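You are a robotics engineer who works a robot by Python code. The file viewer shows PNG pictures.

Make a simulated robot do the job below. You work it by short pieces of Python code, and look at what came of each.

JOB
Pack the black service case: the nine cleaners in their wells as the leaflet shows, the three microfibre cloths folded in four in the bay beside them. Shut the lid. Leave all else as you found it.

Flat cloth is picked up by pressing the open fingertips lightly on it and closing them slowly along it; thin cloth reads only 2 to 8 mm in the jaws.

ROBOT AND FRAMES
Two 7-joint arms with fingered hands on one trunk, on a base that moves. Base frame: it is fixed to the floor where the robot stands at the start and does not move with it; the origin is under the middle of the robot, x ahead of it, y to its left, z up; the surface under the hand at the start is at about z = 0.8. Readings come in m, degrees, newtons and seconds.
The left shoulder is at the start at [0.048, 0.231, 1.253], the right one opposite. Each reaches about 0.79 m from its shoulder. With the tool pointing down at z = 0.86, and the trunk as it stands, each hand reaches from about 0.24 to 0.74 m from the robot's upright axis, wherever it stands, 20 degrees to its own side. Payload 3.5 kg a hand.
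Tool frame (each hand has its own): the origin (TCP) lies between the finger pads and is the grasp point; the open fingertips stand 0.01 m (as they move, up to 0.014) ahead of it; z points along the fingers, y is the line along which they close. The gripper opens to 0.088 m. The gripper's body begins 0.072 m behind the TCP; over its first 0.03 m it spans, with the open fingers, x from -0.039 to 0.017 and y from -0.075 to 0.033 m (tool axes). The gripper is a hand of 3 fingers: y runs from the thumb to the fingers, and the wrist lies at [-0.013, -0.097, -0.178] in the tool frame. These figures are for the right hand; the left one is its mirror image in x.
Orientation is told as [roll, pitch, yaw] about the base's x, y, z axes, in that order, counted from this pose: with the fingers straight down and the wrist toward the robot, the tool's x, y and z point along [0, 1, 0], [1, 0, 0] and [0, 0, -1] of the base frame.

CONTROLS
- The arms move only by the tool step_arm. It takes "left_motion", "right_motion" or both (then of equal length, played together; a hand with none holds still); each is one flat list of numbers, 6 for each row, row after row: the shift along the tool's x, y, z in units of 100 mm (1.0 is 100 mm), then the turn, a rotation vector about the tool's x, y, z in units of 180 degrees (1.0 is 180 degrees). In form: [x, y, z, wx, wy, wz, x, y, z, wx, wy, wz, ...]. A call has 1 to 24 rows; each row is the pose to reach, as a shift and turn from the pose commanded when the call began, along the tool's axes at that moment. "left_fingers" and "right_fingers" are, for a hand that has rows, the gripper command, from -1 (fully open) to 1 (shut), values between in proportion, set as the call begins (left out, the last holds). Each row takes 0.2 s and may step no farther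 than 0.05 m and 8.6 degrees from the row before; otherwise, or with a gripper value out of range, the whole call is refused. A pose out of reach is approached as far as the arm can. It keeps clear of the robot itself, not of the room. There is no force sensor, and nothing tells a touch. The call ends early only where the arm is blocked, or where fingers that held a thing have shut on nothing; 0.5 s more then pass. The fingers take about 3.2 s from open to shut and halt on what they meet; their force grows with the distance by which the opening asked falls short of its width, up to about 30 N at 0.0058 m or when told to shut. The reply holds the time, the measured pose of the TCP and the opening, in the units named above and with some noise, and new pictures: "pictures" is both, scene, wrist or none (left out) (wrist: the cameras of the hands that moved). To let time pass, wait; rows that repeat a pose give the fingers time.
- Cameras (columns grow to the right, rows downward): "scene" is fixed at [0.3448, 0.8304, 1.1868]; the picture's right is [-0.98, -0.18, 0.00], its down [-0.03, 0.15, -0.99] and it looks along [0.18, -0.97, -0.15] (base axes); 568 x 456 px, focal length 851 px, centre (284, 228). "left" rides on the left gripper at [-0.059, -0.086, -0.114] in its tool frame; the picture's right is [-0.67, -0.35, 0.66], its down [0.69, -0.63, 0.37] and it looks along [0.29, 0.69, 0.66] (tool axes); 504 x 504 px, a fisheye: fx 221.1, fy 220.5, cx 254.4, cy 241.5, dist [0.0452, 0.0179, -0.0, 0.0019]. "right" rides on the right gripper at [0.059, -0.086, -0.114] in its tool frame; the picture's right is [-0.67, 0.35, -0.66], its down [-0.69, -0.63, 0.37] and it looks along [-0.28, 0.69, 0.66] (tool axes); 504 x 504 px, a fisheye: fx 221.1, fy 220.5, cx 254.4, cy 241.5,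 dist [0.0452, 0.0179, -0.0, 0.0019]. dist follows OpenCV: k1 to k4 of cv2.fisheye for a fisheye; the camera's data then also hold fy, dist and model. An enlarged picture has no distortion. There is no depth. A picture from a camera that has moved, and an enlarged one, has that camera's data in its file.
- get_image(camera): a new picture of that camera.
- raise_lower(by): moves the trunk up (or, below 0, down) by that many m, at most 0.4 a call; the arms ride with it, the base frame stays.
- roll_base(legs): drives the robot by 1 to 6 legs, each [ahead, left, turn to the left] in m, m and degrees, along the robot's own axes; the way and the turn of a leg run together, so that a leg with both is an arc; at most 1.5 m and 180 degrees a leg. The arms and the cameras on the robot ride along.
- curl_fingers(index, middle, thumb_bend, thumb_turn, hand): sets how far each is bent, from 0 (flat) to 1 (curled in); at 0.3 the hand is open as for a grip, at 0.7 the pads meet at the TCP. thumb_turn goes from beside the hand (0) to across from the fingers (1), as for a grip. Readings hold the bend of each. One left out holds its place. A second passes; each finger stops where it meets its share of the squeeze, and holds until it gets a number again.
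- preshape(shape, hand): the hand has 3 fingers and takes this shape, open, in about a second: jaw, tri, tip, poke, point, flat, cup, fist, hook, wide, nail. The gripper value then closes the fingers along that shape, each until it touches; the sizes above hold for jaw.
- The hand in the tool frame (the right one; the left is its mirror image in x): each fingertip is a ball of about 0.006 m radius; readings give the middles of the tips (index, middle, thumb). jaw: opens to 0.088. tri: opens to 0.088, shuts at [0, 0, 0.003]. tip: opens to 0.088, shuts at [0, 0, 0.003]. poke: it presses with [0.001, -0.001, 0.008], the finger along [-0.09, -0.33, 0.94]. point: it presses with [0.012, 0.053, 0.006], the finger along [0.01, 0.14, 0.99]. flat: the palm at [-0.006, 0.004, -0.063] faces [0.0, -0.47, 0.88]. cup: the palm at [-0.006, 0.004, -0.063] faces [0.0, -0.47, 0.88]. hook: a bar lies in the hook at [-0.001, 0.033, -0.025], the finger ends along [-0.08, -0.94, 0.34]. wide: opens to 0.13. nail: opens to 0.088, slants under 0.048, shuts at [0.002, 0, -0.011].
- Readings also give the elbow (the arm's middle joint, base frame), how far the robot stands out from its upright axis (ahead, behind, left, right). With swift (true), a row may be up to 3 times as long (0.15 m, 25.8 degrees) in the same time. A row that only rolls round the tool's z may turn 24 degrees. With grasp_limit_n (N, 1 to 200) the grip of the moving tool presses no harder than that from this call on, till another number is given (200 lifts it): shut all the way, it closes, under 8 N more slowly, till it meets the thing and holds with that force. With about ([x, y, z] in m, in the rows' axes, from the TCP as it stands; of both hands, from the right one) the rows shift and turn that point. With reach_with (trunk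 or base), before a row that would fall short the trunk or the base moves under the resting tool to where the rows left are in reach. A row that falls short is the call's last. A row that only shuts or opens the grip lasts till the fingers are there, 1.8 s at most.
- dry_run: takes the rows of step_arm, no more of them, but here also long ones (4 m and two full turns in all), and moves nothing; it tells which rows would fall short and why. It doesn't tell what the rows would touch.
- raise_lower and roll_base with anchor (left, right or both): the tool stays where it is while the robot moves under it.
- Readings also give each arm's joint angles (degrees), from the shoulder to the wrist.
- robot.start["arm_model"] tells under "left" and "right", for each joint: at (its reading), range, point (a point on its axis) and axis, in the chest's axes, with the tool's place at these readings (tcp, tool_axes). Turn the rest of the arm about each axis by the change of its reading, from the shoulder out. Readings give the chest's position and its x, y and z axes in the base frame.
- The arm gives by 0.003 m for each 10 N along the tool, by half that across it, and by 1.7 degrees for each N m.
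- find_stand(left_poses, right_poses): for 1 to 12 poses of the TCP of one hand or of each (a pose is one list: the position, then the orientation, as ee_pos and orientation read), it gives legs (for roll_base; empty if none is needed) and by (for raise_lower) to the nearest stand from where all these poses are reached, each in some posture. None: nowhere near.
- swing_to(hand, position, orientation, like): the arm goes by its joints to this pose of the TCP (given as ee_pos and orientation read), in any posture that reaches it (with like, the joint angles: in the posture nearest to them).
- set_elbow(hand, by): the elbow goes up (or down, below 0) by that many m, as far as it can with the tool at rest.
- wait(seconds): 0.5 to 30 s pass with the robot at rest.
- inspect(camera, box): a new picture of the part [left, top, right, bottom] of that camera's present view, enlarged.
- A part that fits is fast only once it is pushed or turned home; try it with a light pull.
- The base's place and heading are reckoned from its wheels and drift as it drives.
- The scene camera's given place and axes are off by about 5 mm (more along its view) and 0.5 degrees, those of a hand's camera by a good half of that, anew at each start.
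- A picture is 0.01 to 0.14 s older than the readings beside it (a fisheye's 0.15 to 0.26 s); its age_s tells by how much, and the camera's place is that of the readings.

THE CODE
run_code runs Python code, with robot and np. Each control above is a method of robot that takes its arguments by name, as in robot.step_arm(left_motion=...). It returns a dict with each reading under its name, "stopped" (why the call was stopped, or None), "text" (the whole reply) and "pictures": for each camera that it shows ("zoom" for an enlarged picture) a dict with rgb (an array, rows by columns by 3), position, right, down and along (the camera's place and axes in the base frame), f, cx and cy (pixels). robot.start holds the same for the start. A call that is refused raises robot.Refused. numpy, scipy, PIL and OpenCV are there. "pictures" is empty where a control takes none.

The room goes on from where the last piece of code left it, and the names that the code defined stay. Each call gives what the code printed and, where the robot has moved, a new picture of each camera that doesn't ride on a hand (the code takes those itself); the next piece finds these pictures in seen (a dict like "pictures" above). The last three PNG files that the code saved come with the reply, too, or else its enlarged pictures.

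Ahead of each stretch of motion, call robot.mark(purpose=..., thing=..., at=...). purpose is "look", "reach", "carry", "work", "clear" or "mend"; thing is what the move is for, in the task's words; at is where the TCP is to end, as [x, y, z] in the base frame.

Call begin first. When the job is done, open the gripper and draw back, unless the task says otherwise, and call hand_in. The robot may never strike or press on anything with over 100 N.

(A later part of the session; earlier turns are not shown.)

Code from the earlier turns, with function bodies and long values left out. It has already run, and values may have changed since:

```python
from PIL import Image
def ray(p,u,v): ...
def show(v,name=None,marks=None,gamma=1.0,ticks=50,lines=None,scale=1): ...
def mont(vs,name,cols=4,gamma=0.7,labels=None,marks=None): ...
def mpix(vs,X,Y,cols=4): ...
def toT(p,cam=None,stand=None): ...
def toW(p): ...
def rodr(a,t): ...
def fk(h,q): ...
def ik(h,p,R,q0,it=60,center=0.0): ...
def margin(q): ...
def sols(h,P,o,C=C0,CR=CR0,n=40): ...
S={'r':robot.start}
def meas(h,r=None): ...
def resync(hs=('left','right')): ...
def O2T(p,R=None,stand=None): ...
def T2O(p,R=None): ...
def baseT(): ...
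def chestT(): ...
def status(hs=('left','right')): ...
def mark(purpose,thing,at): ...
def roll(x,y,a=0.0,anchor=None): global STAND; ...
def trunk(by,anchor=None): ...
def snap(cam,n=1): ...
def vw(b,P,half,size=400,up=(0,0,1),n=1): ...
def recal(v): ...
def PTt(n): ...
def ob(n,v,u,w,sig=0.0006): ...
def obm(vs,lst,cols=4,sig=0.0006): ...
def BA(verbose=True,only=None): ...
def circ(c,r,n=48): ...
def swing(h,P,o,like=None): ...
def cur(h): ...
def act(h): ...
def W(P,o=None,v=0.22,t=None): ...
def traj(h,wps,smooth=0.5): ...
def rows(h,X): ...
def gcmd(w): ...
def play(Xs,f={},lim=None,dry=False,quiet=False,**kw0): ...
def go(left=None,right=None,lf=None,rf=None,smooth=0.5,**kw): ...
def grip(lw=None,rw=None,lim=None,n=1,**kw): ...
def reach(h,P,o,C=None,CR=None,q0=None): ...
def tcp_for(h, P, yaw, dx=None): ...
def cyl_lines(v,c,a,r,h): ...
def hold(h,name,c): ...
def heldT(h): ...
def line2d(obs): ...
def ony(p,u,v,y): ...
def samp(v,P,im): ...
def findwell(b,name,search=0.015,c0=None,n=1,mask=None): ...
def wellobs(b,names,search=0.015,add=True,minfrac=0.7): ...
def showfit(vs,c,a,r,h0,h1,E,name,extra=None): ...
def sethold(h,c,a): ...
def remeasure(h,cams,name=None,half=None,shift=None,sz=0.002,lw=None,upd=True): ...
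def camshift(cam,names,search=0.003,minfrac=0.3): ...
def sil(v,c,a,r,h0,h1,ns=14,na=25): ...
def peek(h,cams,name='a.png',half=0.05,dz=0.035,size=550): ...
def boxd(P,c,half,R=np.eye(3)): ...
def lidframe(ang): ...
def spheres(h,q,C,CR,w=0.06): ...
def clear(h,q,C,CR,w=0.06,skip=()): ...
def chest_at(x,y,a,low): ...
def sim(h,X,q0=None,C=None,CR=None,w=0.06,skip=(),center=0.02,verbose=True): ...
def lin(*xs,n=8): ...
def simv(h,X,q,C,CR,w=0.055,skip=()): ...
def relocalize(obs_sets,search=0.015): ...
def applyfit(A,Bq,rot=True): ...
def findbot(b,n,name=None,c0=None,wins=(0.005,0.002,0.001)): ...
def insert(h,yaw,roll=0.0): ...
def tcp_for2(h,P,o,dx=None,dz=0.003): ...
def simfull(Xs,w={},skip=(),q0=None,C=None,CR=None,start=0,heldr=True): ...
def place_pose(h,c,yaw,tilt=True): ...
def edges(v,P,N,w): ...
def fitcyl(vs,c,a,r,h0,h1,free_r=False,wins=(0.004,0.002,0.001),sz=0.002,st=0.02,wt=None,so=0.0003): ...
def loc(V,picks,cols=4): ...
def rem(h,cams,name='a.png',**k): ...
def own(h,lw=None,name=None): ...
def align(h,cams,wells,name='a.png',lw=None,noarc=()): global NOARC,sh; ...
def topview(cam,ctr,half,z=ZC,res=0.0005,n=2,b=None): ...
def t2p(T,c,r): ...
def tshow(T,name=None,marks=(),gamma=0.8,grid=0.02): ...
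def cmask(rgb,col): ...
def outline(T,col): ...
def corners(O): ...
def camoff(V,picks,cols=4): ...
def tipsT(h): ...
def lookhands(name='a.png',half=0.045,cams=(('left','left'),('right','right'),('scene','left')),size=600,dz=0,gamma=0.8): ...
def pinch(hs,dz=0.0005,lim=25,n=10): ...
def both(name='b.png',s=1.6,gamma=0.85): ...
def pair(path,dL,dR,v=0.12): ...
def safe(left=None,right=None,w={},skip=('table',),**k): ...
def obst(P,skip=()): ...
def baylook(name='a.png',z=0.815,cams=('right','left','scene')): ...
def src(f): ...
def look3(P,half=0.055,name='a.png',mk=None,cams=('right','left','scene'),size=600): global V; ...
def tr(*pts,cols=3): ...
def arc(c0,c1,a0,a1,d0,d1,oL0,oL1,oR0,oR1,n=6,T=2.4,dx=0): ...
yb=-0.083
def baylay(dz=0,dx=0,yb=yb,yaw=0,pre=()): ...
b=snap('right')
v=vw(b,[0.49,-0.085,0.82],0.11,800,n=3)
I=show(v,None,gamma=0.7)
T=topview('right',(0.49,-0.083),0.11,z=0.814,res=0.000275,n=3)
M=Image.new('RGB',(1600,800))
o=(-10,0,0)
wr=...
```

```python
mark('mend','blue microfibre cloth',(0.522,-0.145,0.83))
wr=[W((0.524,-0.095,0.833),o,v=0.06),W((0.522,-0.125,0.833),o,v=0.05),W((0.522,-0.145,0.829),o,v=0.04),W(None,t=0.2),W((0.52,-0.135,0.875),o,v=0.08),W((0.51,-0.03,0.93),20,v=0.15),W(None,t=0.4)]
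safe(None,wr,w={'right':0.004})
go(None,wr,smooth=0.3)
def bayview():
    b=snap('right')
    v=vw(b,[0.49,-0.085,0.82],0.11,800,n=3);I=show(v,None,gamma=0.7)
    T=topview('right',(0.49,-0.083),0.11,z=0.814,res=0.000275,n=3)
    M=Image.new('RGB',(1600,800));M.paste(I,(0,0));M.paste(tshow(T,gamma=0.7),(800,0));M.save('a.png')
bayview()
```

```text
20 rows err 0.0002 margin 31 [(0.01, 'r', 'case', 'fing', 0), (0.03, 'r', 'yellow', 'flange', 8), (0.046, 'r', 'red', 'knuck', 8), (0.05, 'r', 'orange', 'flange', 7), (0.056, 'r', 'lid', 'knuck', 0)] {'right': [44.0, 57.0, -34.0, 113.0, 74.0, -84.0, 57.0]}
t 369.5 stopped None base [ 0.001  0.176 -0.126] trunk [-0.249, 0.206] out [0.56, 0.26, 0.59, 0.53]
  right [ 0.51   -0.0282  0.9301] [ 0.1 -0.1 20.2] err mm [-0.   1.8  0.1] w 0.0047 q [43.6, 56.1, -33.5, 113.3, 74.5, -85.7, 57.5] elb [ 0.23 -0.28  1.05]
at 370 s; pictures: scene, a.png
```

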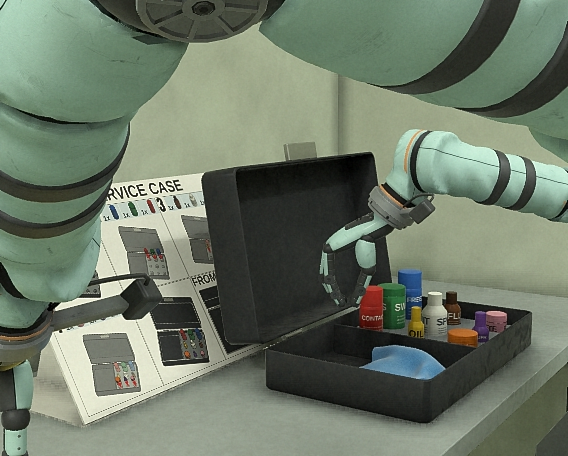

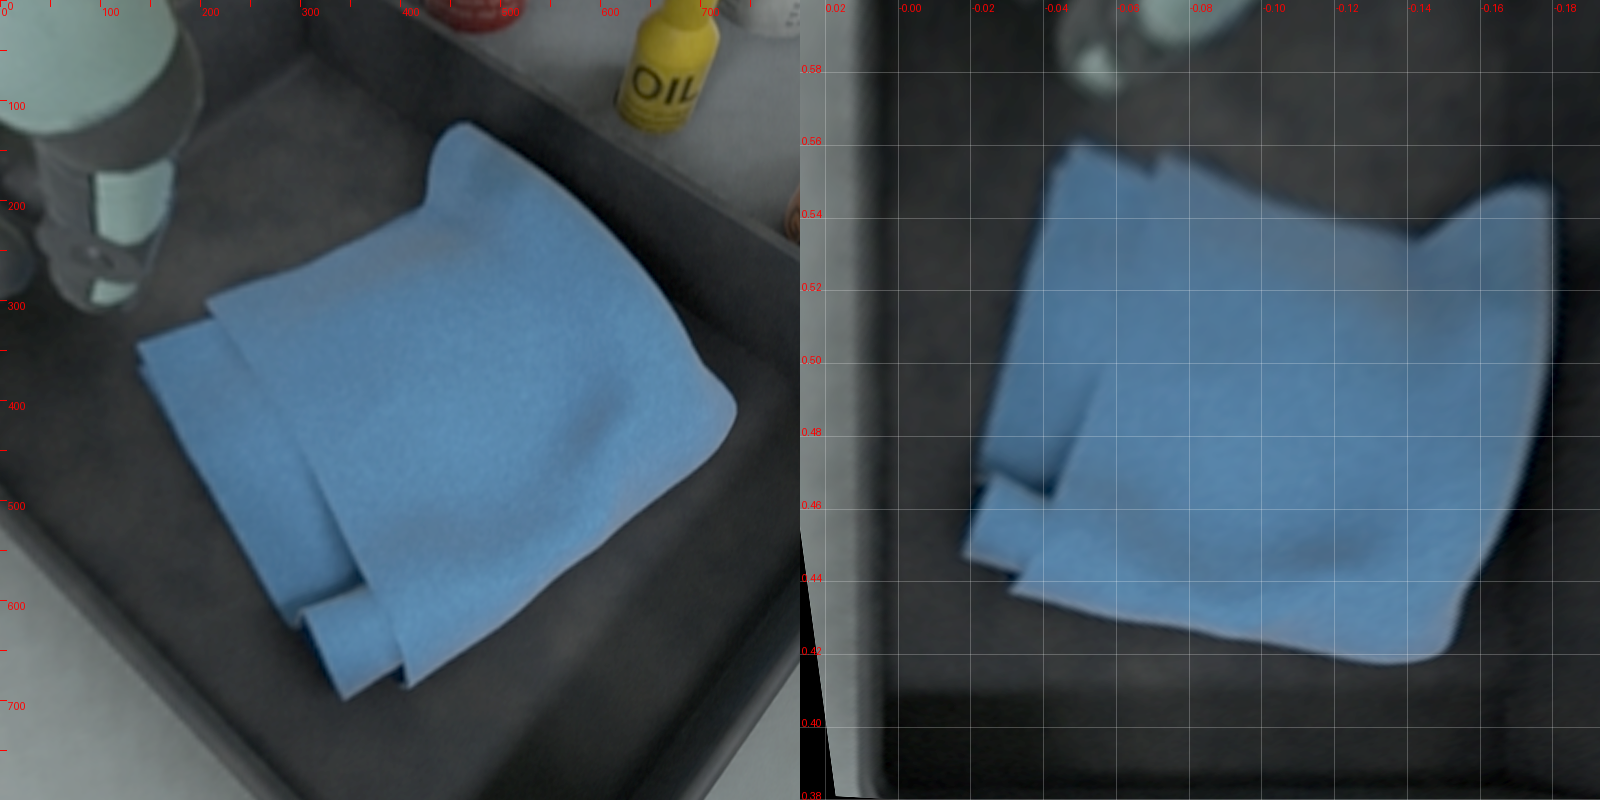

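```python
TL=topview('left',(0.50,0.56),0.16,z=0.808,res=0.0004,n=2);tshow(TL,'a.png')
O=outline(TL,'yellow');print({k:v.round(4) for k,v in corners(O).items()})
wl=[W((0.497,0.567,0.87),0),W((0.497,0.567,0.83),0,v=0.1),W(None,t=0.4)]
wr=[W((0.50,-0.06,1.0),30),W((0.50,-0.19,1.02),45)]
q=safe(wl,wr)
C,CR=chest_at(0.0,-0.08,0,0.05)
for yy in (-0.02,-0.08,-0.15):
    C,CR=chest_at(0.0,yy,0,0.05);dy=yy-0.176
    simfull({'left':lin([0.5,0.567+dy,1.0,0],[0.56,0,1.02,0],[0.575,-0.078,1.0,0],[0.575,-0.078,0.95,0],[0.445,-0.078,0.838,0])},q0=q,C=C,CR=CR,skip=('table',))
    print(clear('right',q['right'],C,CR,0.04,('table',))[:3])
```

```text
{'nr': array([0.3668, 0.512 ]), 'fr': array([0.6264, 0.5148]), 'fl': array([0.6284, 0.6076]), 'nl': array([0.3768, 0.6376])}
8 rows err 0.0001 margin 30 [(0.068, 'r', 'case', 'fing', 0), (0.083, 'r', 'lid', 'fing', 0), (0.095, 'r', 'red', 'fing', 3), (0.106, 'r', 'yellow', 'thumb', 2), (0.109, 'r', 'white', 'fing', 4)] {'left': [74.0, 83.0, -103.0, 103.0, 45.0, -31.0, 85.0], 'right': [38.0, 75.0, -14.0, 95.0, 121.0, -86.0, -0.0]}
32 rows err 0.0001 margin 26 [(0.018, 'l', 'case', 'fing', 31), (0.033, 'l', 'lid', 'fing', 12), (0.07, 'l', 'orange', 'cam', 31), (0.091, 'l', 'yellow', 'cam', 28), (0.096, 'l', 'red', 'knuck', 25)] {'left': [103.0, 14.0, -112.0, 97.0, 72.0, -78.0, 146.0]}
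[(0.099, 'blue', 'fing'), (0.108, 'lid', 'fing'), (0.111, 'green', 'fing')]
32 rows err 0.0001 margin 26 [(0.018, 'l', 'case', 'fing', 31), (0.033, 'l', 'lid', 'fing', 12), (0.07, 'l', 'orange', 'cam', 31), (0.091, 'l', 'yellow', 'cam', 28), (0.096, 'l', 'red', 'knuck', 25)] {'left': [99.0, 25.0, -112.0, 107.0, 65.0, -80.0, 146.0]}
[(0.099, 'blue', 'fing'), (0.113, 'lid', 'fing'), (0.119, 'white', 'fing')]
32 rows err 0.0001 margin 28 [(0.018, 'l', 'case', 'fing', 31), (0.033, 'l', 'lid', 'fing', 12), (0.07, 'l', 'orange', 'cam', 31), (0.091, 'l', 'yellow', 'cam', 28), (0.096, 'l', 'red', 'knuck', 25)] {'left': [94.0, 39.0, -111.0, 116.0, 58.0, -80.0, 143.0]}
[(0.052, 'wallR', 'elbow'), (0.126, 'brown', 'fing'), (0.128, 'blue', 'fing')]
at 370 s; pictures: a.png
```

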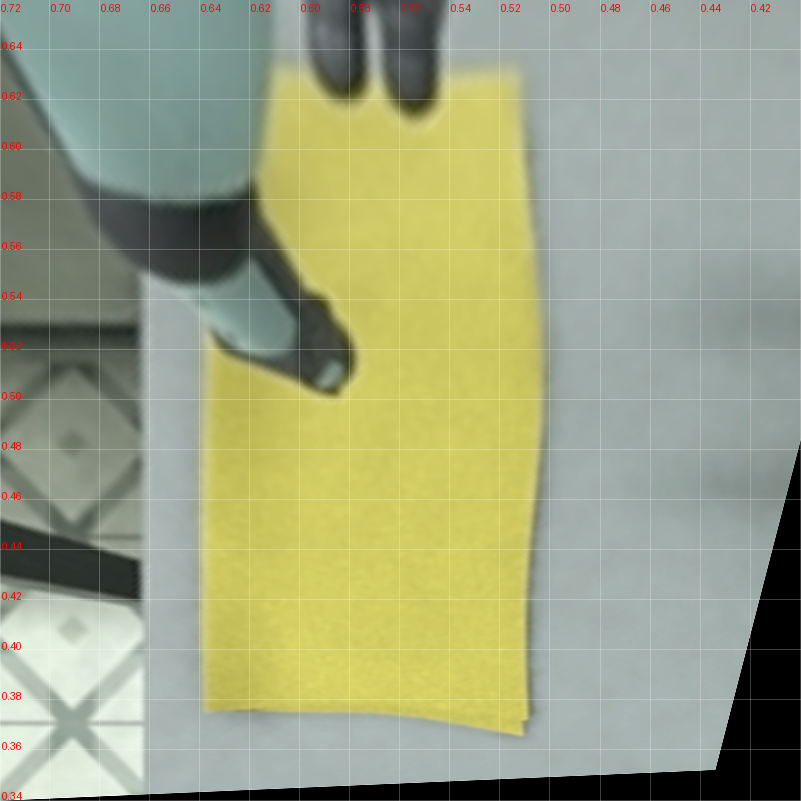

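```python
mark('reach','yellow microfibre cloth',(0.501,0.568,0.811))
wl=[W((0.501,0.567,0.87),0),W((0.501,0.567,0.83),0,v=0.1),W(None,t=0.4)]
wr=[W((0.50,-0.06,1.0),25),W((0.52,-0.15,1.02),35)]
go(wl,wr,lf=0.042,rf=0.036)
tp=tipsT('left');print(tp.round(4))
TL=topview('left',(0.50,0.56),0.16,z=0.808,res=0.0004,n=2);tshow(TL,'a.png',marks=list(tp))
```

```text
t 372.1 stopped None base [ 0.001  0.176 -0.126] trunk [-0.249, 0.206] out [0.58, 0.26, 0.58, 0.57]
  left [0.5014 0.568  0.8297] [-0.1  0.   0.2] err mm [ 0.4  1.  -0.3] w 0.0421 q [72.1, 83.2, -100.6, 101.9, 46.0, -30.8, 83.3] elb [0.21 0.68 1.2 ]
  right [ 0.5205 -0.1487  1.02  ] [-0.1  0.1 35. ] err mm [0.5 1.3 0. ] w 0.0363 q [42.6, 70.7, -18.1, 100.3, 107.7, -85.2, 19.0] elb [ 0.19 -0.32  1.11]
[[0.5281 0.5631 0.8275]
 [0.5278 0.5769 0.8267]
 [0.4732 0.5678 0.8272]]
at 372 s; pictures: scene, a.png
```

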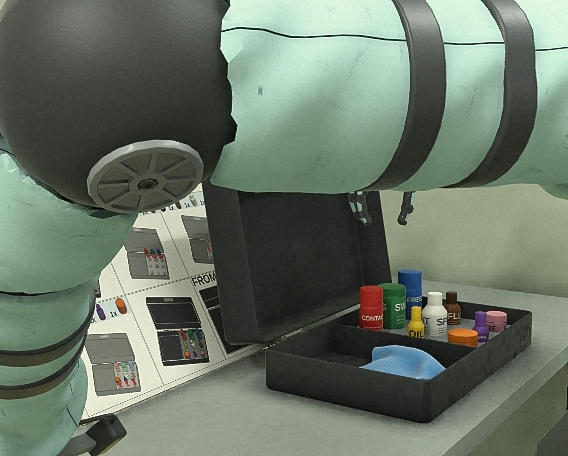

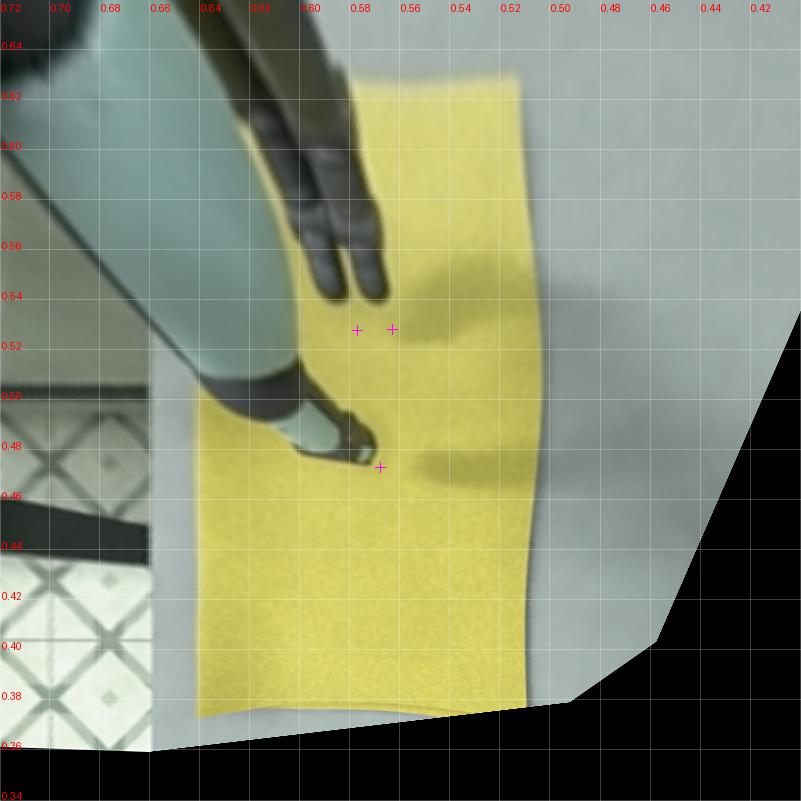

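```python
go([W((0.501,0.567,0.819),0,v=0.06),W((0.501,0.567,0.8098),0,v=0.02),W(None,t=0.2)],None)
```

```text
t 373.8 stopped None base [ 0.001  0.176 -0.126] trunk [-0.249, 0.206] out [0.58, 0.26, 0.57, 0.57]
  left [0.5017 0.5682 0.8113] [ 0.  -0.2  0.2] err mm [0.7 1.2 1.5] w 0.0421 q [68.7, 81.1, -99.0, 99.5, 42.3, -29.9, 85.5] elb [0.21 0.68 1.18]
at 374 s; pictures: scene
```

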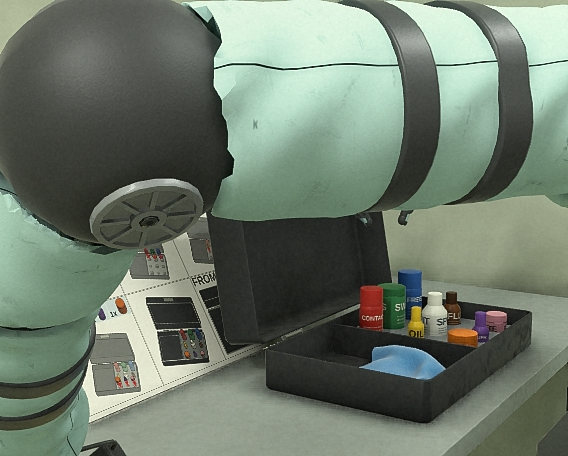

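```python
mark('work','yellow microfibre cloth',(0.53,0.42,1.01))
pinch(['left'])
tp=tipsT('left');TL=topview('left',(0.50,0.56),0.16,z=0.808,res=0.0004,n=2);tshow(TL,'b.png',marks=list(tp))
wl=[W((0.501,0.567,0.86),0,v=0.08),W((0.505,0.55,0.96),0,v=0.14),W((0.53,0.40,1.015),0,v=0.16),W(None,t=0.4)]
safe(wl,None);go(wl,None)
look3([0.53,0.40,0.95],half=0.11,cams=('left','right','scene'))
```

```text
t 378.2 stopped None base [ 0.001  0.176 -0.126] trunk [-0.249, 0.206] out [0.58, 0.26, 0.57, 0.57]
  left [0.5015 0.5682 0.8122] [ 0.  -0.1  0.2] err mm [0.5 1.2 1.9] w 0.0 q [68.8, 81.2, -99.1, 99.6, 42.5, -30.1, 85.4] elb [0.21 0.68 1.18]
[[[-0.005, 0.001, 0.0035], [0.0087, 0.0027, 0.004], [-0.0005, -0.0096, 0.0028]]]
16 rows err 0.0 margin 29 [(0.276, 'l', 'leaflet', 'fing', 13), (0.377, 'l', 'lid', 'cam', 13), (0.385, 'l', 'wallB', 'fing', 13), (0.407, 'l', 'case', 'cam', 13), (0.443, 'arms', 'cam', 'knuck', 15)] {'left': [103.0, 74.0, -99.0, 114.0, 82.0, -65.0, 92.0]}
t 381.5 stopped None base [ 0.001  0.176 -0.126] trunk [-0.249, 0.206] out [0.58, 0.26, 0.52, 0.57]
  left [0.5302 0.401  1.0146] [-0.1  0.   0.2] err mm [ 0.2  1.  -0.4] w 0.0 q [105.2, 74.9, -100.6, 114.6, 82.0, -64.3, 92.2] elb [0.26 0.63 1.28]
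at 383 s; pictures: scene, b.png, a.png
```

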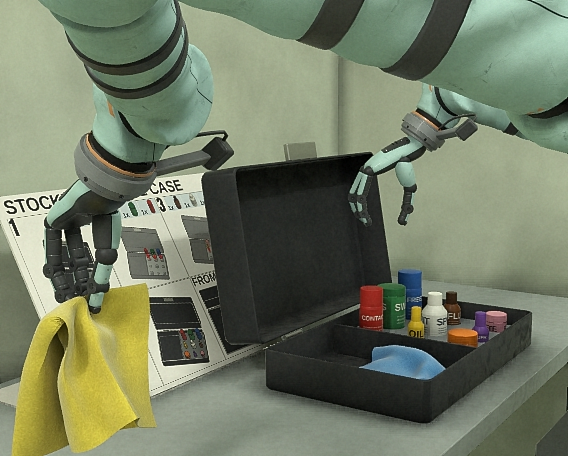

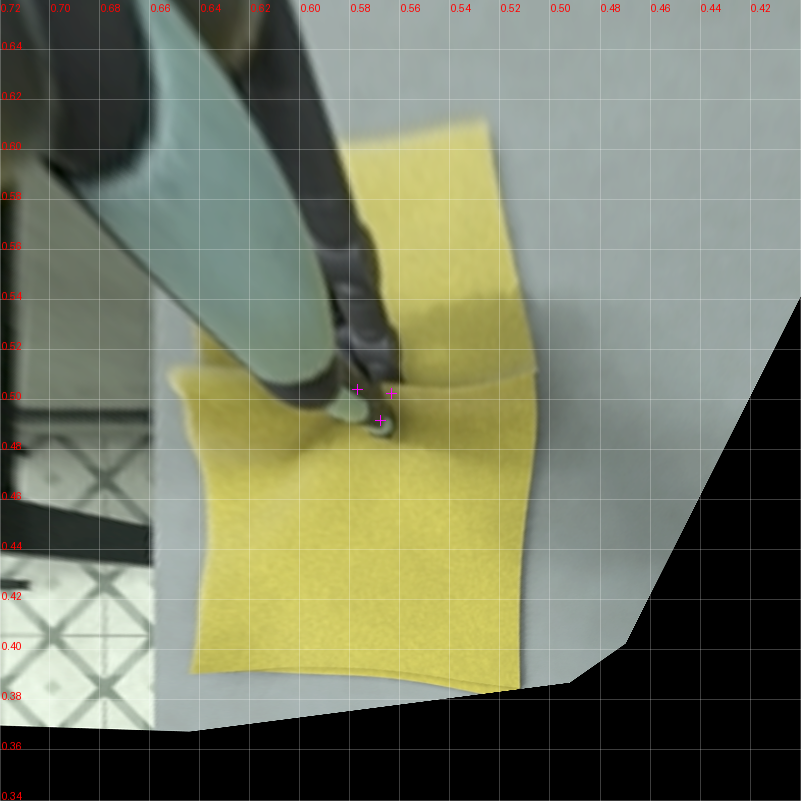

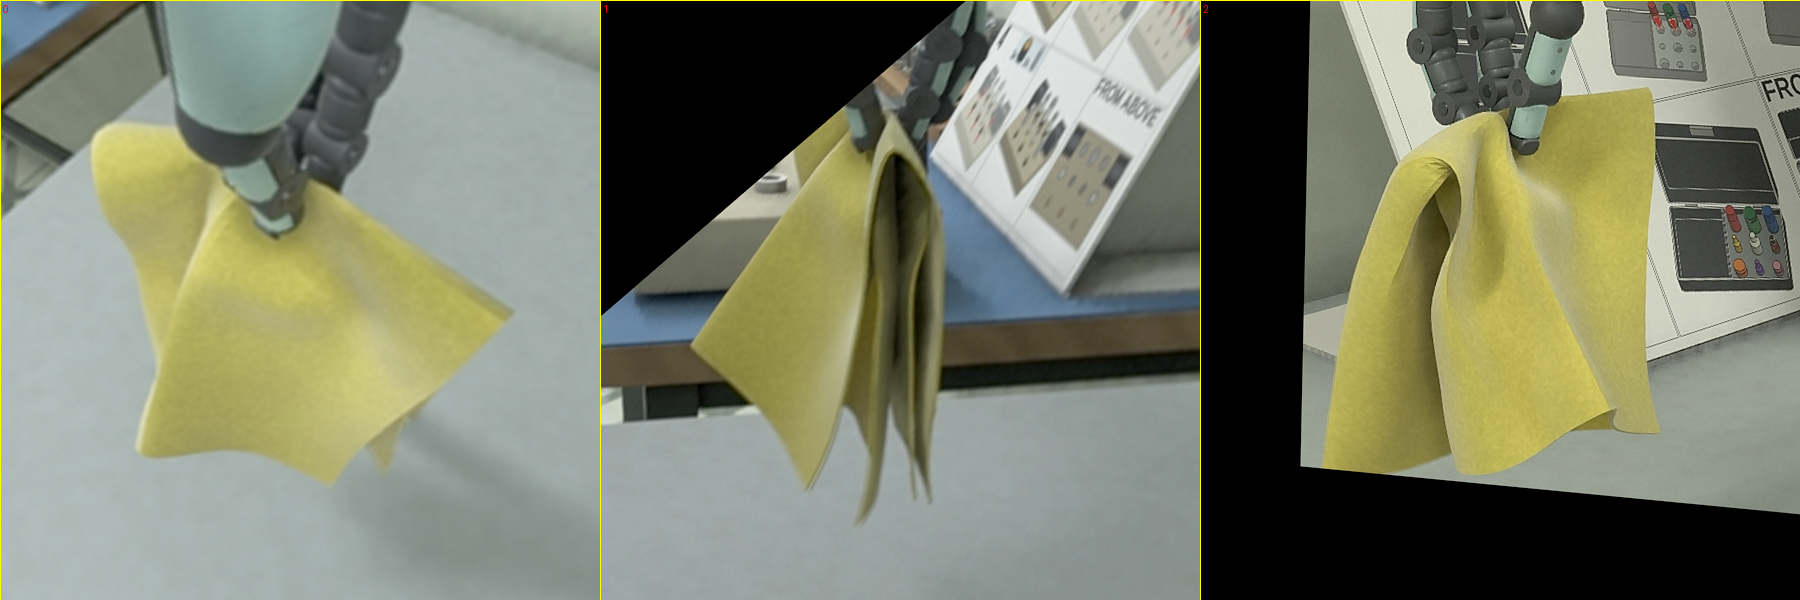

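```python
qs={h:np.array(S['r'][h+'_joint angles']) for h in('left','right')}
for y in (0.1,0.0,-0.08):
    C,CR=chest_at(0.0,y,0,0.05)
    print(y,clear('right',qs['right'],C,CR,0.04,('table',))[:2],clear('left',qs['left'],C,CR,0.04,('table',))[:2])
mark('carry','yellow microfibre cloth',(0.565,-0.086,0.835))
roll(0.0,-0.08,0);status()
bl=snap('left');br=snap('right');bs=snap('scene')
V=[vw(bl,PTt('h1'),0.03,400,n=2),vw(bl,PTt('ltl'),0.04,400,n=2),vw(br,PTt('h2'),0.03,400,n=2),vw(br,PTt('h1'),0.03,400,n=2),vw(bl,PTt('h2'),0.03,400,n=2),vw(bl,PTt('lbl'),0.03,400,n=2)]
mont(V,'a.png',marks=[PTt('h1'),PTt('ltl'),PTt('h2'),PTt('h1'),PTt('h2'),PTt('lbl')]);both('b.png')
```

```text
0.1 [(0.087, 'lid', 'fing'), (0.101, 'red', 'fing')] [(0.241, 'leaflet', 'fing'), (0.316, 'lid', 'fing')]
0.0 [(0.087, 'lid', 'fing'), (0.1, 'blue', 'fing')] [(0.221, 'lid', 'fing'), (0.224, 'leaflet', 'fing')]
-0.08 [(0.087, 'lid', 'fing'), (0.1, 'blue', 'fing')] [(0.149, 'lid', 'fing'), (0.198, 'case', 'fing')]
t 385.0 stopped None base [-0.005 -0.078 -0.326] trunk [-0.249, 0.206] out [0.58, 0.26, 0.52, 0.58]
  left [0.5289 0.1423 1.0148] [0.  0.  0.2] err mm [0. 0. 0.] w 0.0 q [105.2, 74.9, -100.6, 114.6, 81.9, -64.3, 92.2] elb [0.25 0.37 1.28]
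  right [ 0.519  -0.4076  1.0192] [ 0.  0. 35.] err mm [0. 0. 0.] w 0.0363 q [42.6, 70.8, -18.1, 100.4, 107.8, -85.2, 19.0] elb [ 0.19 -0.58  1.11]
at 386 s; pictures: scene, a.png, b.png
```

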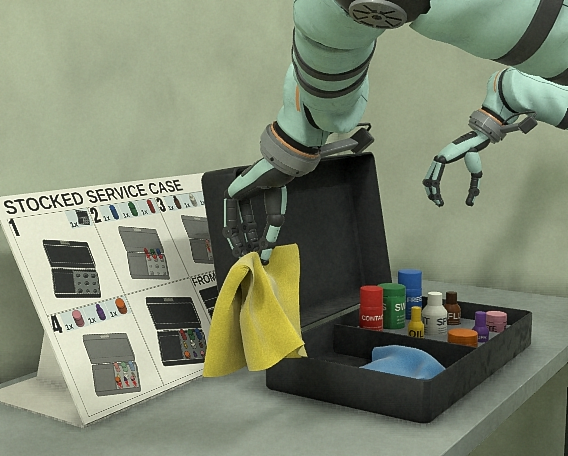

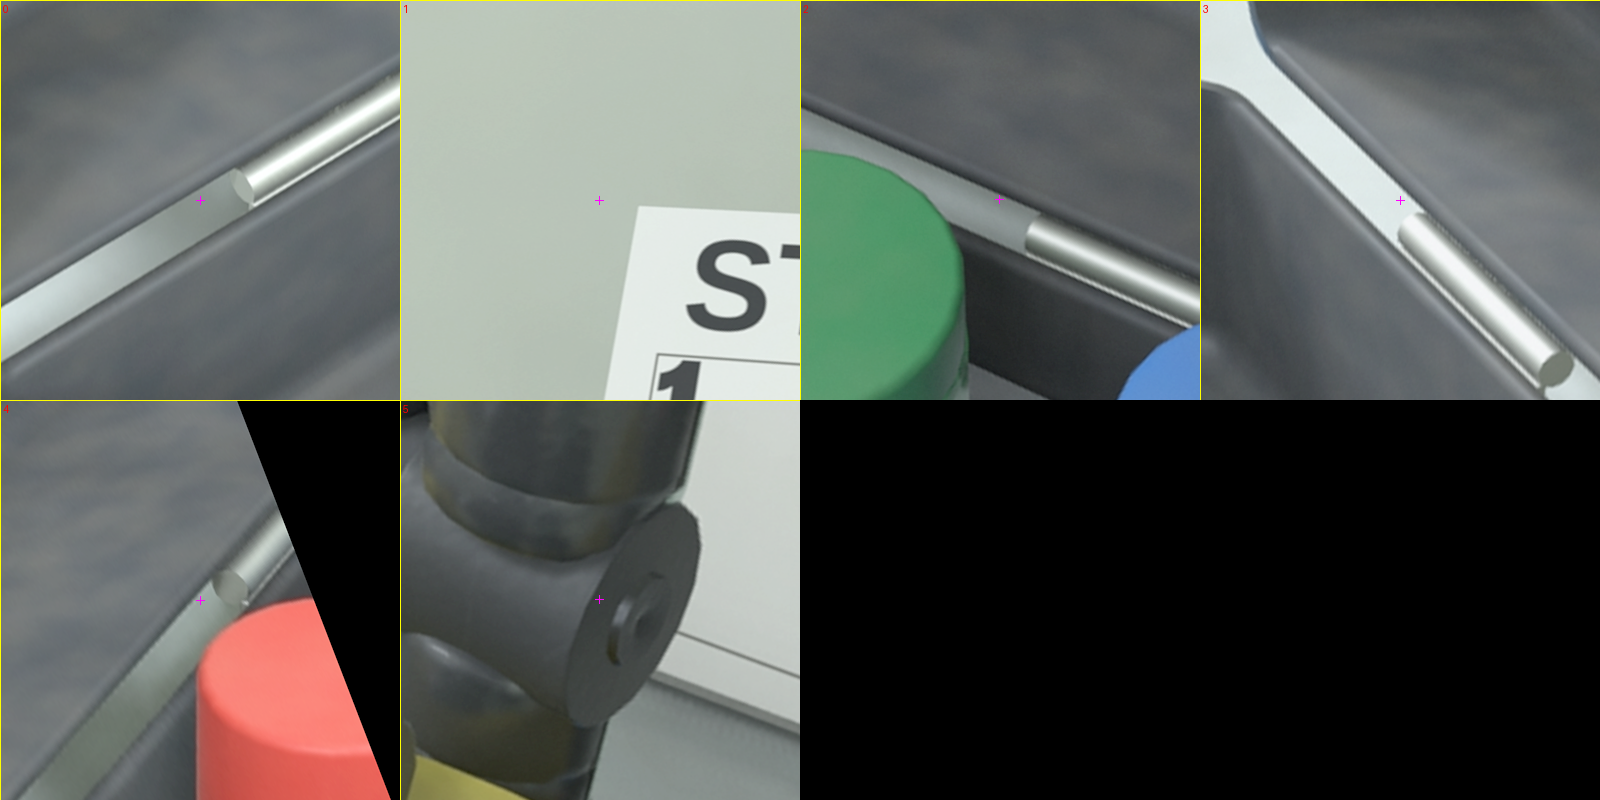

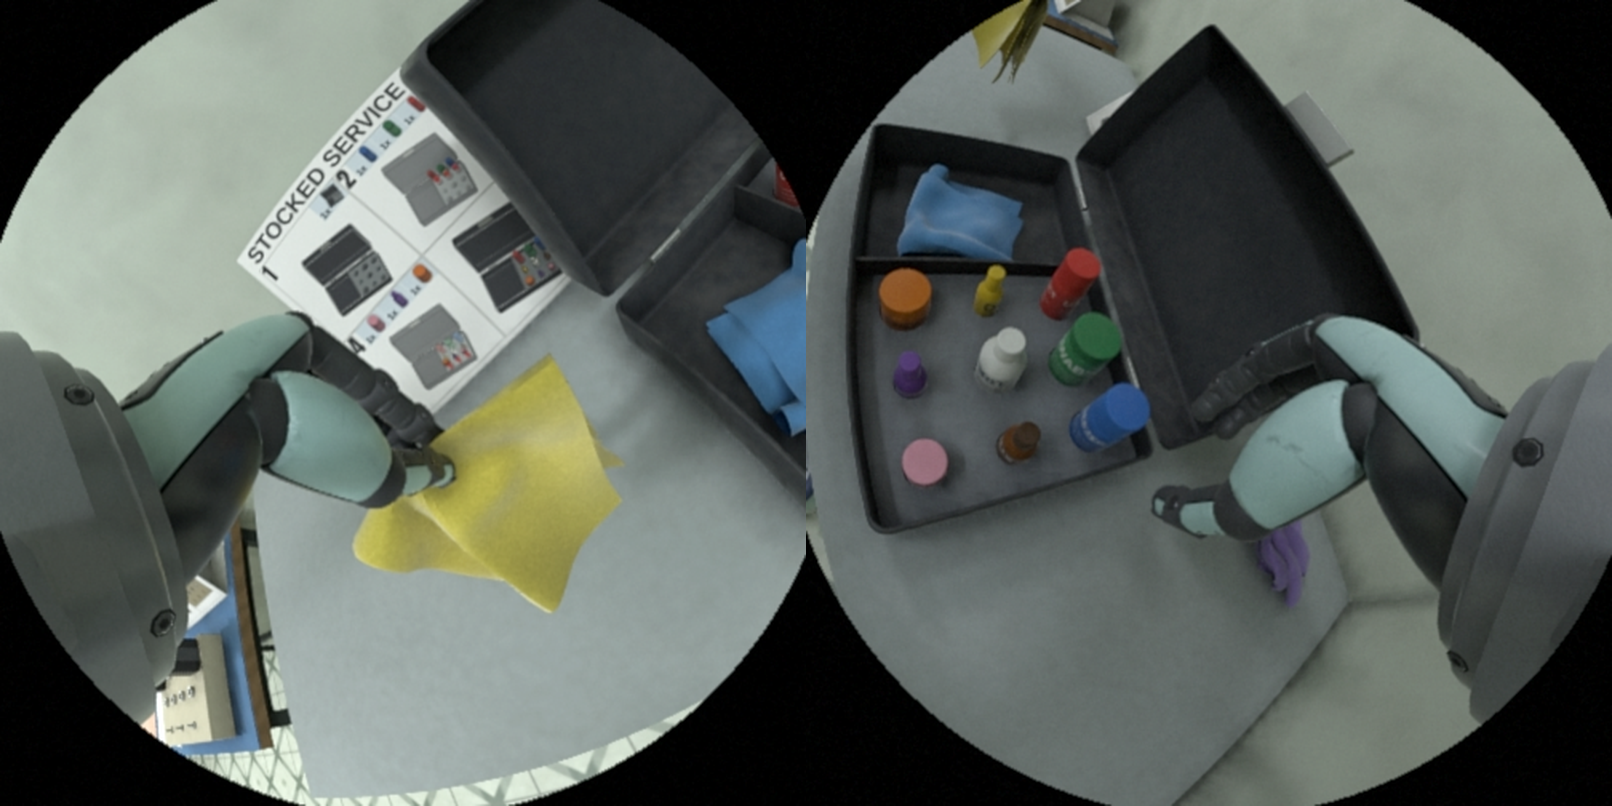

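```python
loc(V,[('h1',242,186),('ltl',639,207),('h2',1033,233),('h1',1411,226),('h2',230,587)])
look3([0.49,-0.11,0.82],half=0.09,cams=('right','left'),size=800,name='b.png')
bl=snap('left');br=snap('right');bs=snap('scene');P=act('left')[:3]
V=[vw(bl,P-[0,0,0.07],0.1,600,n=2),vw(br,P-[0,0,0.07],0.1,600,n=2),vw(bs,P-[0,0,0.07],0.1,600,n=2)];mont(V,'a.png',cols=3)
```

```text
stand corr [3.3 2.9] 0.26 resid mm [0.1 0.9 0.5 0.3 1. ] [-0.003 -0.074 -0.062]
at 386 s; pictures: b.png, a.png
```

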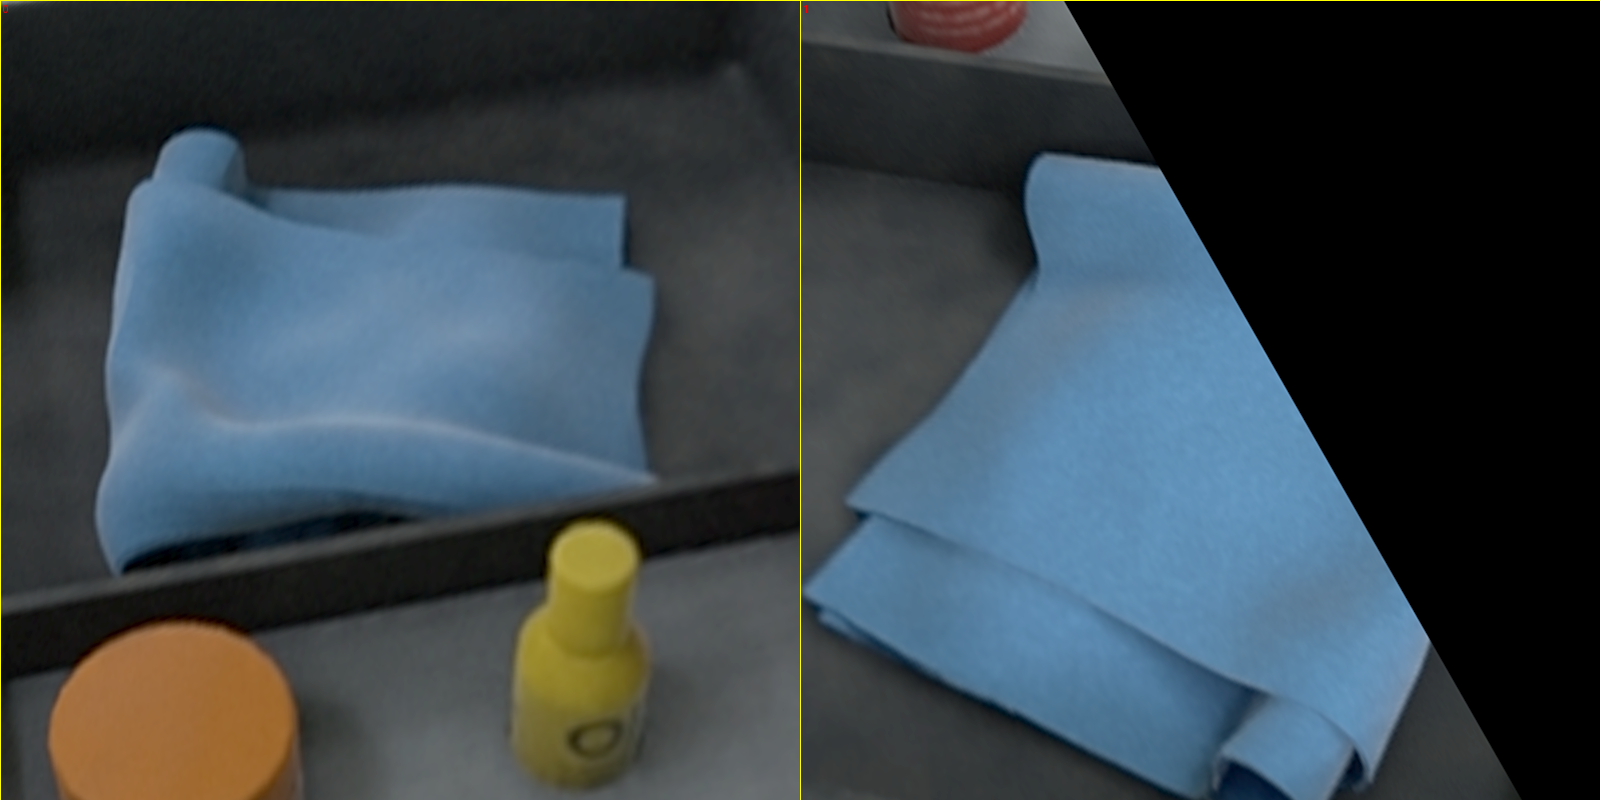

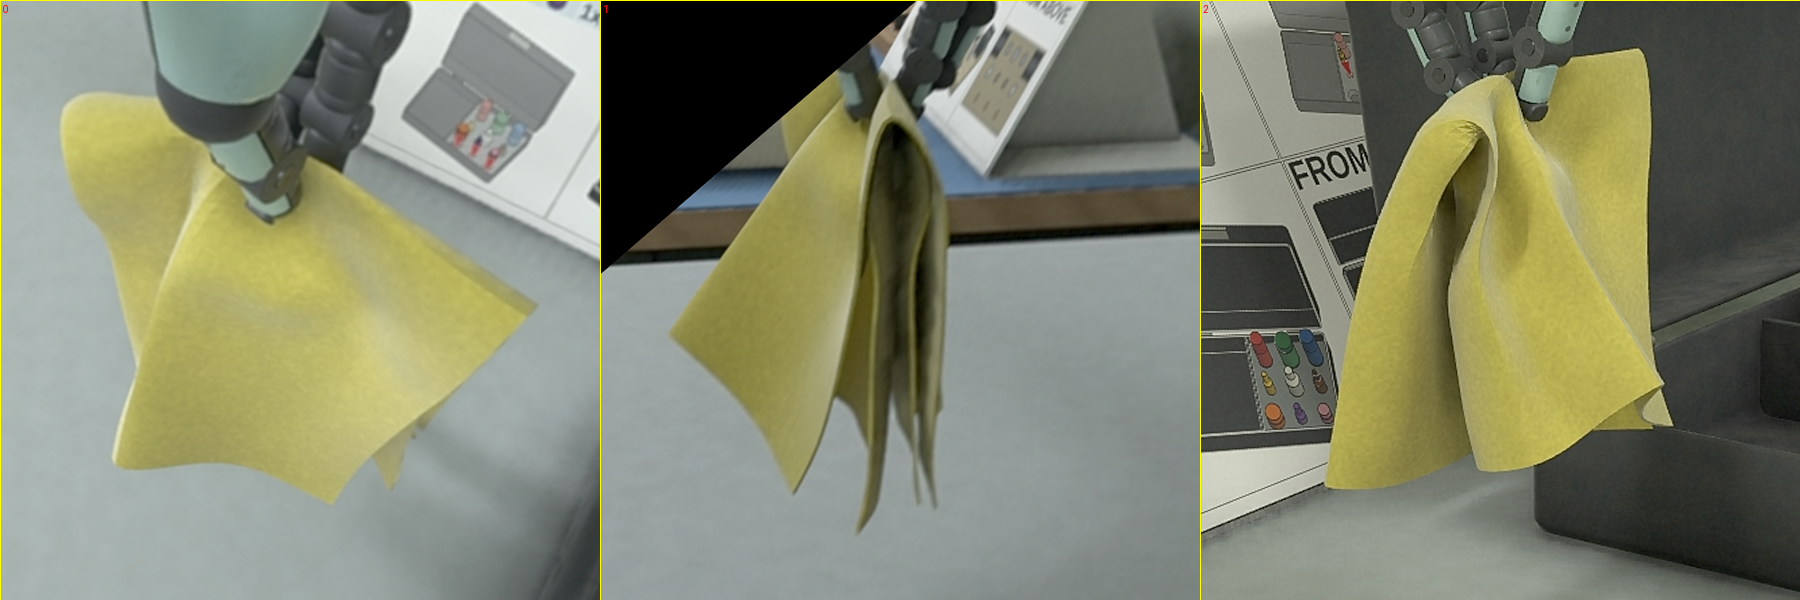

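```python
wl=[W((0.49,0.03,1.015),(-12,0,0),v=0.14),W((0.455,-0.083,1.005),(-22,0,0),v=0.12),W(None,t=0.5)]
q=safe(wl,None)
simfull({'left':lin([0.455,-0.083,1.005,-22,0,0],[0.45,-0.083,0.96,-20,0,0],[0.52,-0.083,0.88,-5,0,0],[0.565,-0.083,0.835,0,0,0])},q0=q,skip=('table',))
go(wl,None)
bl=snap('left');br=snap('right');bs=snap('scene');P=act('left')[:3]
V=[vw(bl,P-[0,0,0.07],0.11,600,n=2),vw(br,P-[0,0,0.07],0.11,600,n=2),vw(bs,P-[0,0,0.07],0.11,600,n=2)];mont(V,'a.png',cols=3)
```

```text
14 rows err 0.0002 margin 22 [(0.107, 'l', 'yellow', 'fing', 10), (0.114, 'l', 'lid', 'fing', 4), (0.129, 'l', 'red', 'fing', 10), (0.133, 'l', 'orange', 'fing', 10), (0.135, 'l', 'case', 'fing', 10)] {'left': [104.0, 49.0, -93.0, 122.0, 69.0, -70.0, 139.0]}
24 rows err 0.0002 margin 22 [(-0.002, 'l', 'case', 'fing', 23), (0.008, 'l', 'lid', 'fing', 23), (0.04, 'l', 'yellow', 'cam', 23), (0.067, 'l', 'orange', 'cam', 23), (0.078, 'l', 'red', 'cam', 23)] {'left': [93.0, 22.0, -104.0, 77.0, 68.0, -65.0, 115.0]}
t 389.3 stopped None base [-0.003 -0.074 -0.062] trunk [-0.249, 0.206] out [0.58, 0.26, 0.41, 0.58]
  left [ 0.4546 -0.0804  1.0044] [-22.2  -0.1   0.1] err mm [-0.4  2.6 -0.6] w 0.0 q [103.4, 49.7, -92.5, 123.0, 68.9, -70.3, 139.3] elb [0.34 0.27 1.26]
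at 390 s; pictures: scene, a.png
```

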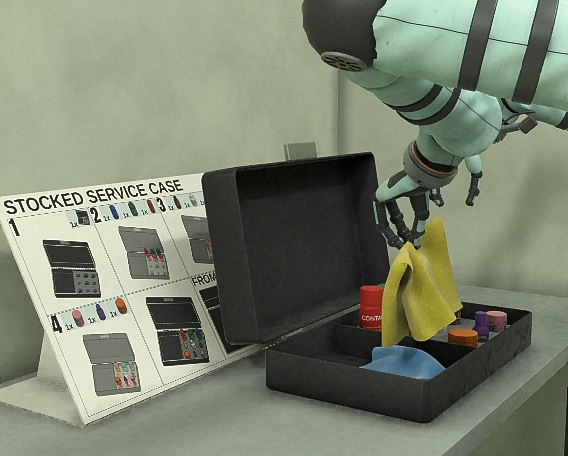

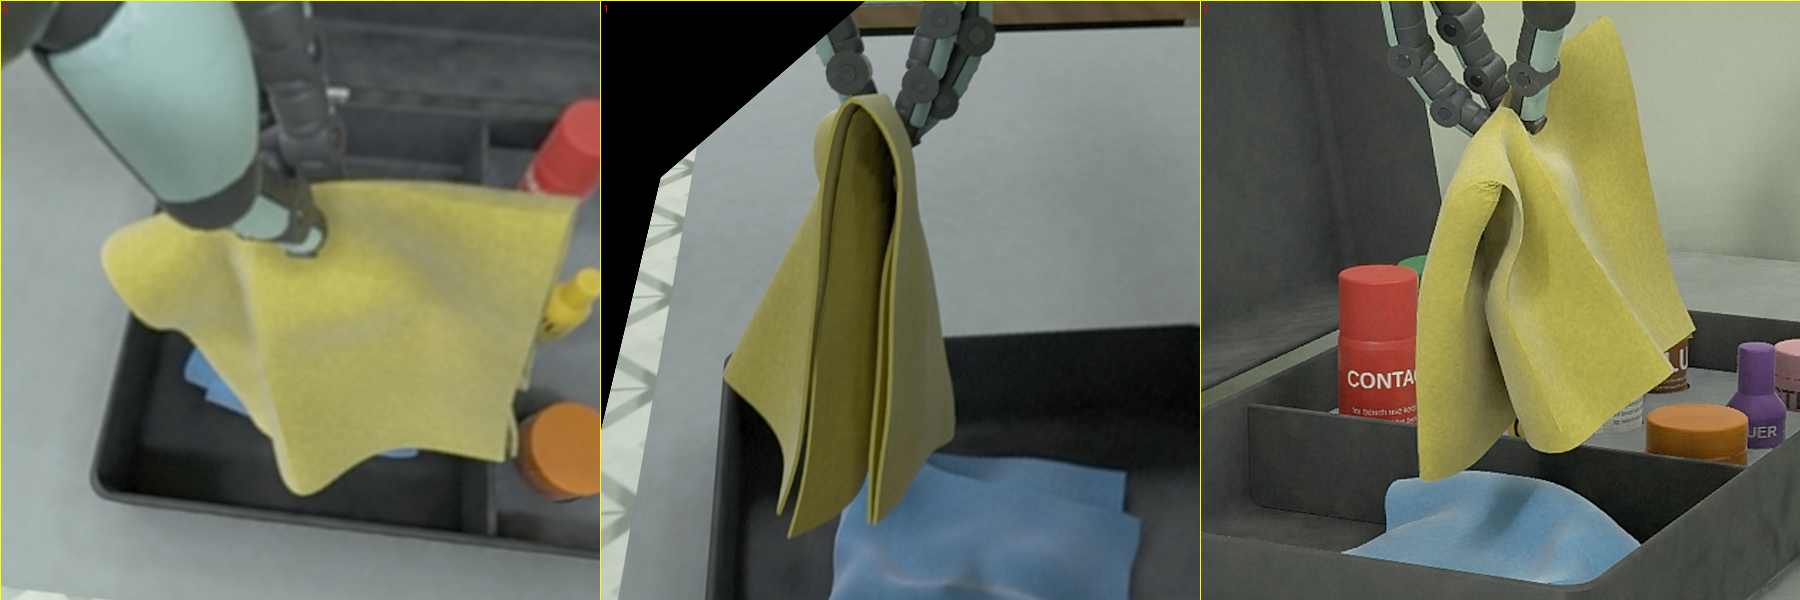

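```python
print('farM',tr((1422,480),(952,440)),'pleat',tr((1672,370),(725,372),(300,493)),'corner',tr((1693,330),(780,514),(507,460)))
v,u,w=mpix(V,1560,452,3);d=ray(v,u,w)
for x in (0.42,0.44,0.46): print(x,(v['position']+d*(x-v['position'][0])/d[0]).round(3))
print(P)
```

```text
farM (array([ 0.4797, -0.0724,  0.8628]), [0.0034, 0.0034]) pleat (array([ 0.3895, -0.0881,  0.9128]), [0.0005, 0.0006, 0.0005]) corner (array([ 0.4099, -0.1621,  0.9096]), [0.0008, 0.0004, 0.0004])
0.42 [ 0.42  -0.057  0.887]
0.44 [ 0.44  -0.102  0.873]
0.46 [ 0.46  -0.147  0.858]
[ 0.4546 -0.0804  1.0044]
at 390 s; pictures: none, as the robot has not moved
```

```python
wl=[W((0.432,-0.05,0.982),(-22,0,0),v=0.1),W((0.432,-0.05,0.957),(-20,0,0),v=0.08),W((0.46,-0.061,0.925),(-14,0,0),v=0.09),W((0.515,-0.077,0.872),(-5,-5,0),v=0.09),W((0.55,-0.083,0.842),(0,-10,0),v=0.09),W((0.563,-0.084,0.831),(0,-10,0),v=0.07),W(None,t=0.3)]
safe(wl,None,w={'left':0.036})
mark('carry','yellow microfibre cloth',(0.563,-0.084,0.831))
go(wl,None,smooth=0.4)
look3([0.50,-0.083,0.83],half=0.11,cams=('left','right','scene'))
```

```text
18 rows err 0.0001 margin 15 [(0.009, 'l', 'case', 'fing', 15), (0.019, 'l', 'lid', 'fing', 15), (0.046, 'l', 'orange', 'cam', 16), (0.047, 'l', 'yellow', 'cam', 15), (0.09, 'l', 'red', 'knuck', 14)] {'left': [91.0, 22.0, -105.0, 83.0, 54.0, -72.0, 130.0]}
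t 393.2 stopped None base [-0.003 -0.074 -0.062] trunk [-0.249, 0.206] out [0.6, 0.26, 0.31, 0.58]
  left [ 0.5631 -0.0821  0.8307] [ -0.1 -10.    0.2] err mm [ 0.1  1.9 -0.3] w 0.0 q [89.8, 22.8, -104.5, 83.5, 53.4, -72.6, 129.9] elb [0.36 0.16 1.15]
at 393 s; pictures: scene, a.png
```

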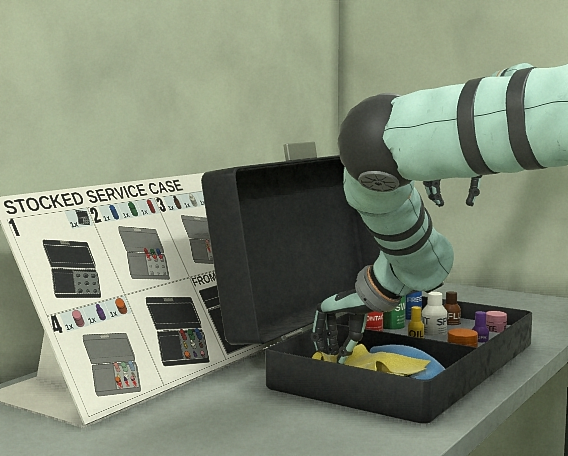

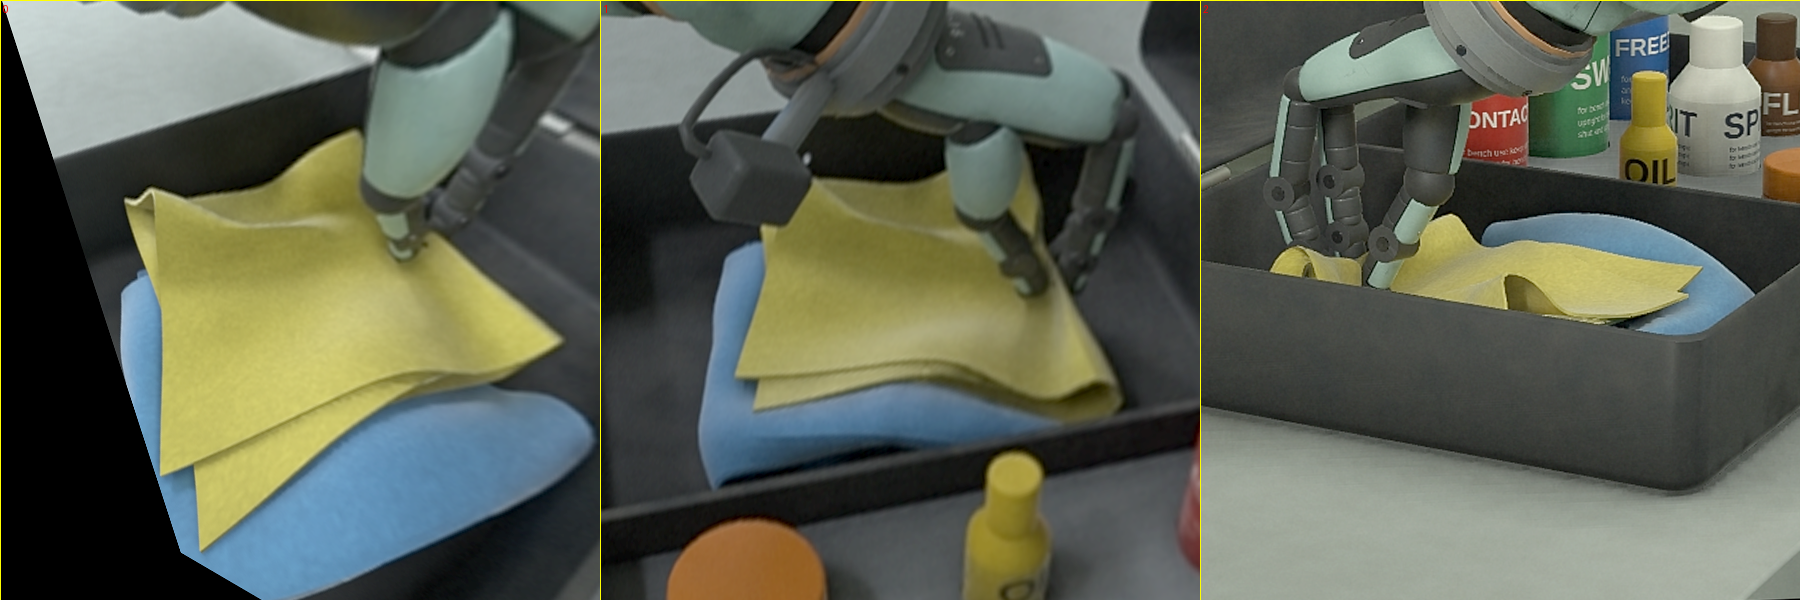

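```python
mark('clear','yellow microfibre cloth',(0.50,0.03,0.98))
go([W((0.560,-0.084,0.837),(0,-10,0),t=1.2)],None,lf=0.034,smooth=0.2,quiet=True)
wl=[W((0.556,-0.084,0.875),(0,-8,0),v=0.08),W((0.53,-0.04,0.93),(0,0,-10),v=0.15),W((0.51,0.03,0.97),(0,0,-25),v=0.15),W(None,t=0.4)]
safe(wl,None);go(wl,None)
look3([0.50,-0.083,0.83],half=0.11,cams=('left','right','scene'))
T=topview('left',(0.50,-0.083),0.12,z=0.828,res=0.0003,n=3);tshow(T,'b.png',gamma=0.7)
```

```text
12 rows err 0.0001 margin 31 [(0.01, 'l', 'case', 'fing', 0), (0.022, 'l', 'lid', 'fing', 0), (0.049, 'l', 'yellow', 'cam', 0), (0.056, 'l', 'orange', 'cam', 0), (0.09, 'l', 'red', 'knuck', 0)] {'left': [102.0, 60.0, -101.0, 113.0, 73.0, -52.0, 81.0]}
t 398.2 stopped None base [-0.003 -0.074 -0.062] trunk [-0.249, 0.206] out [0.58, 0.26, 0.47, 0.58]
  left [0.5096 0.0327 0.9696] [  0.2  -0.1 -24.9] err mm [-0.4  2.7 -0.4] w 0.0335 q [103.8, 60.5, -102.3, 113.9, 73.1, -51.2, 81.7] elb [0.31 0.32 1.27]
at 398 s; pictures: scene, a.png, b.png
```

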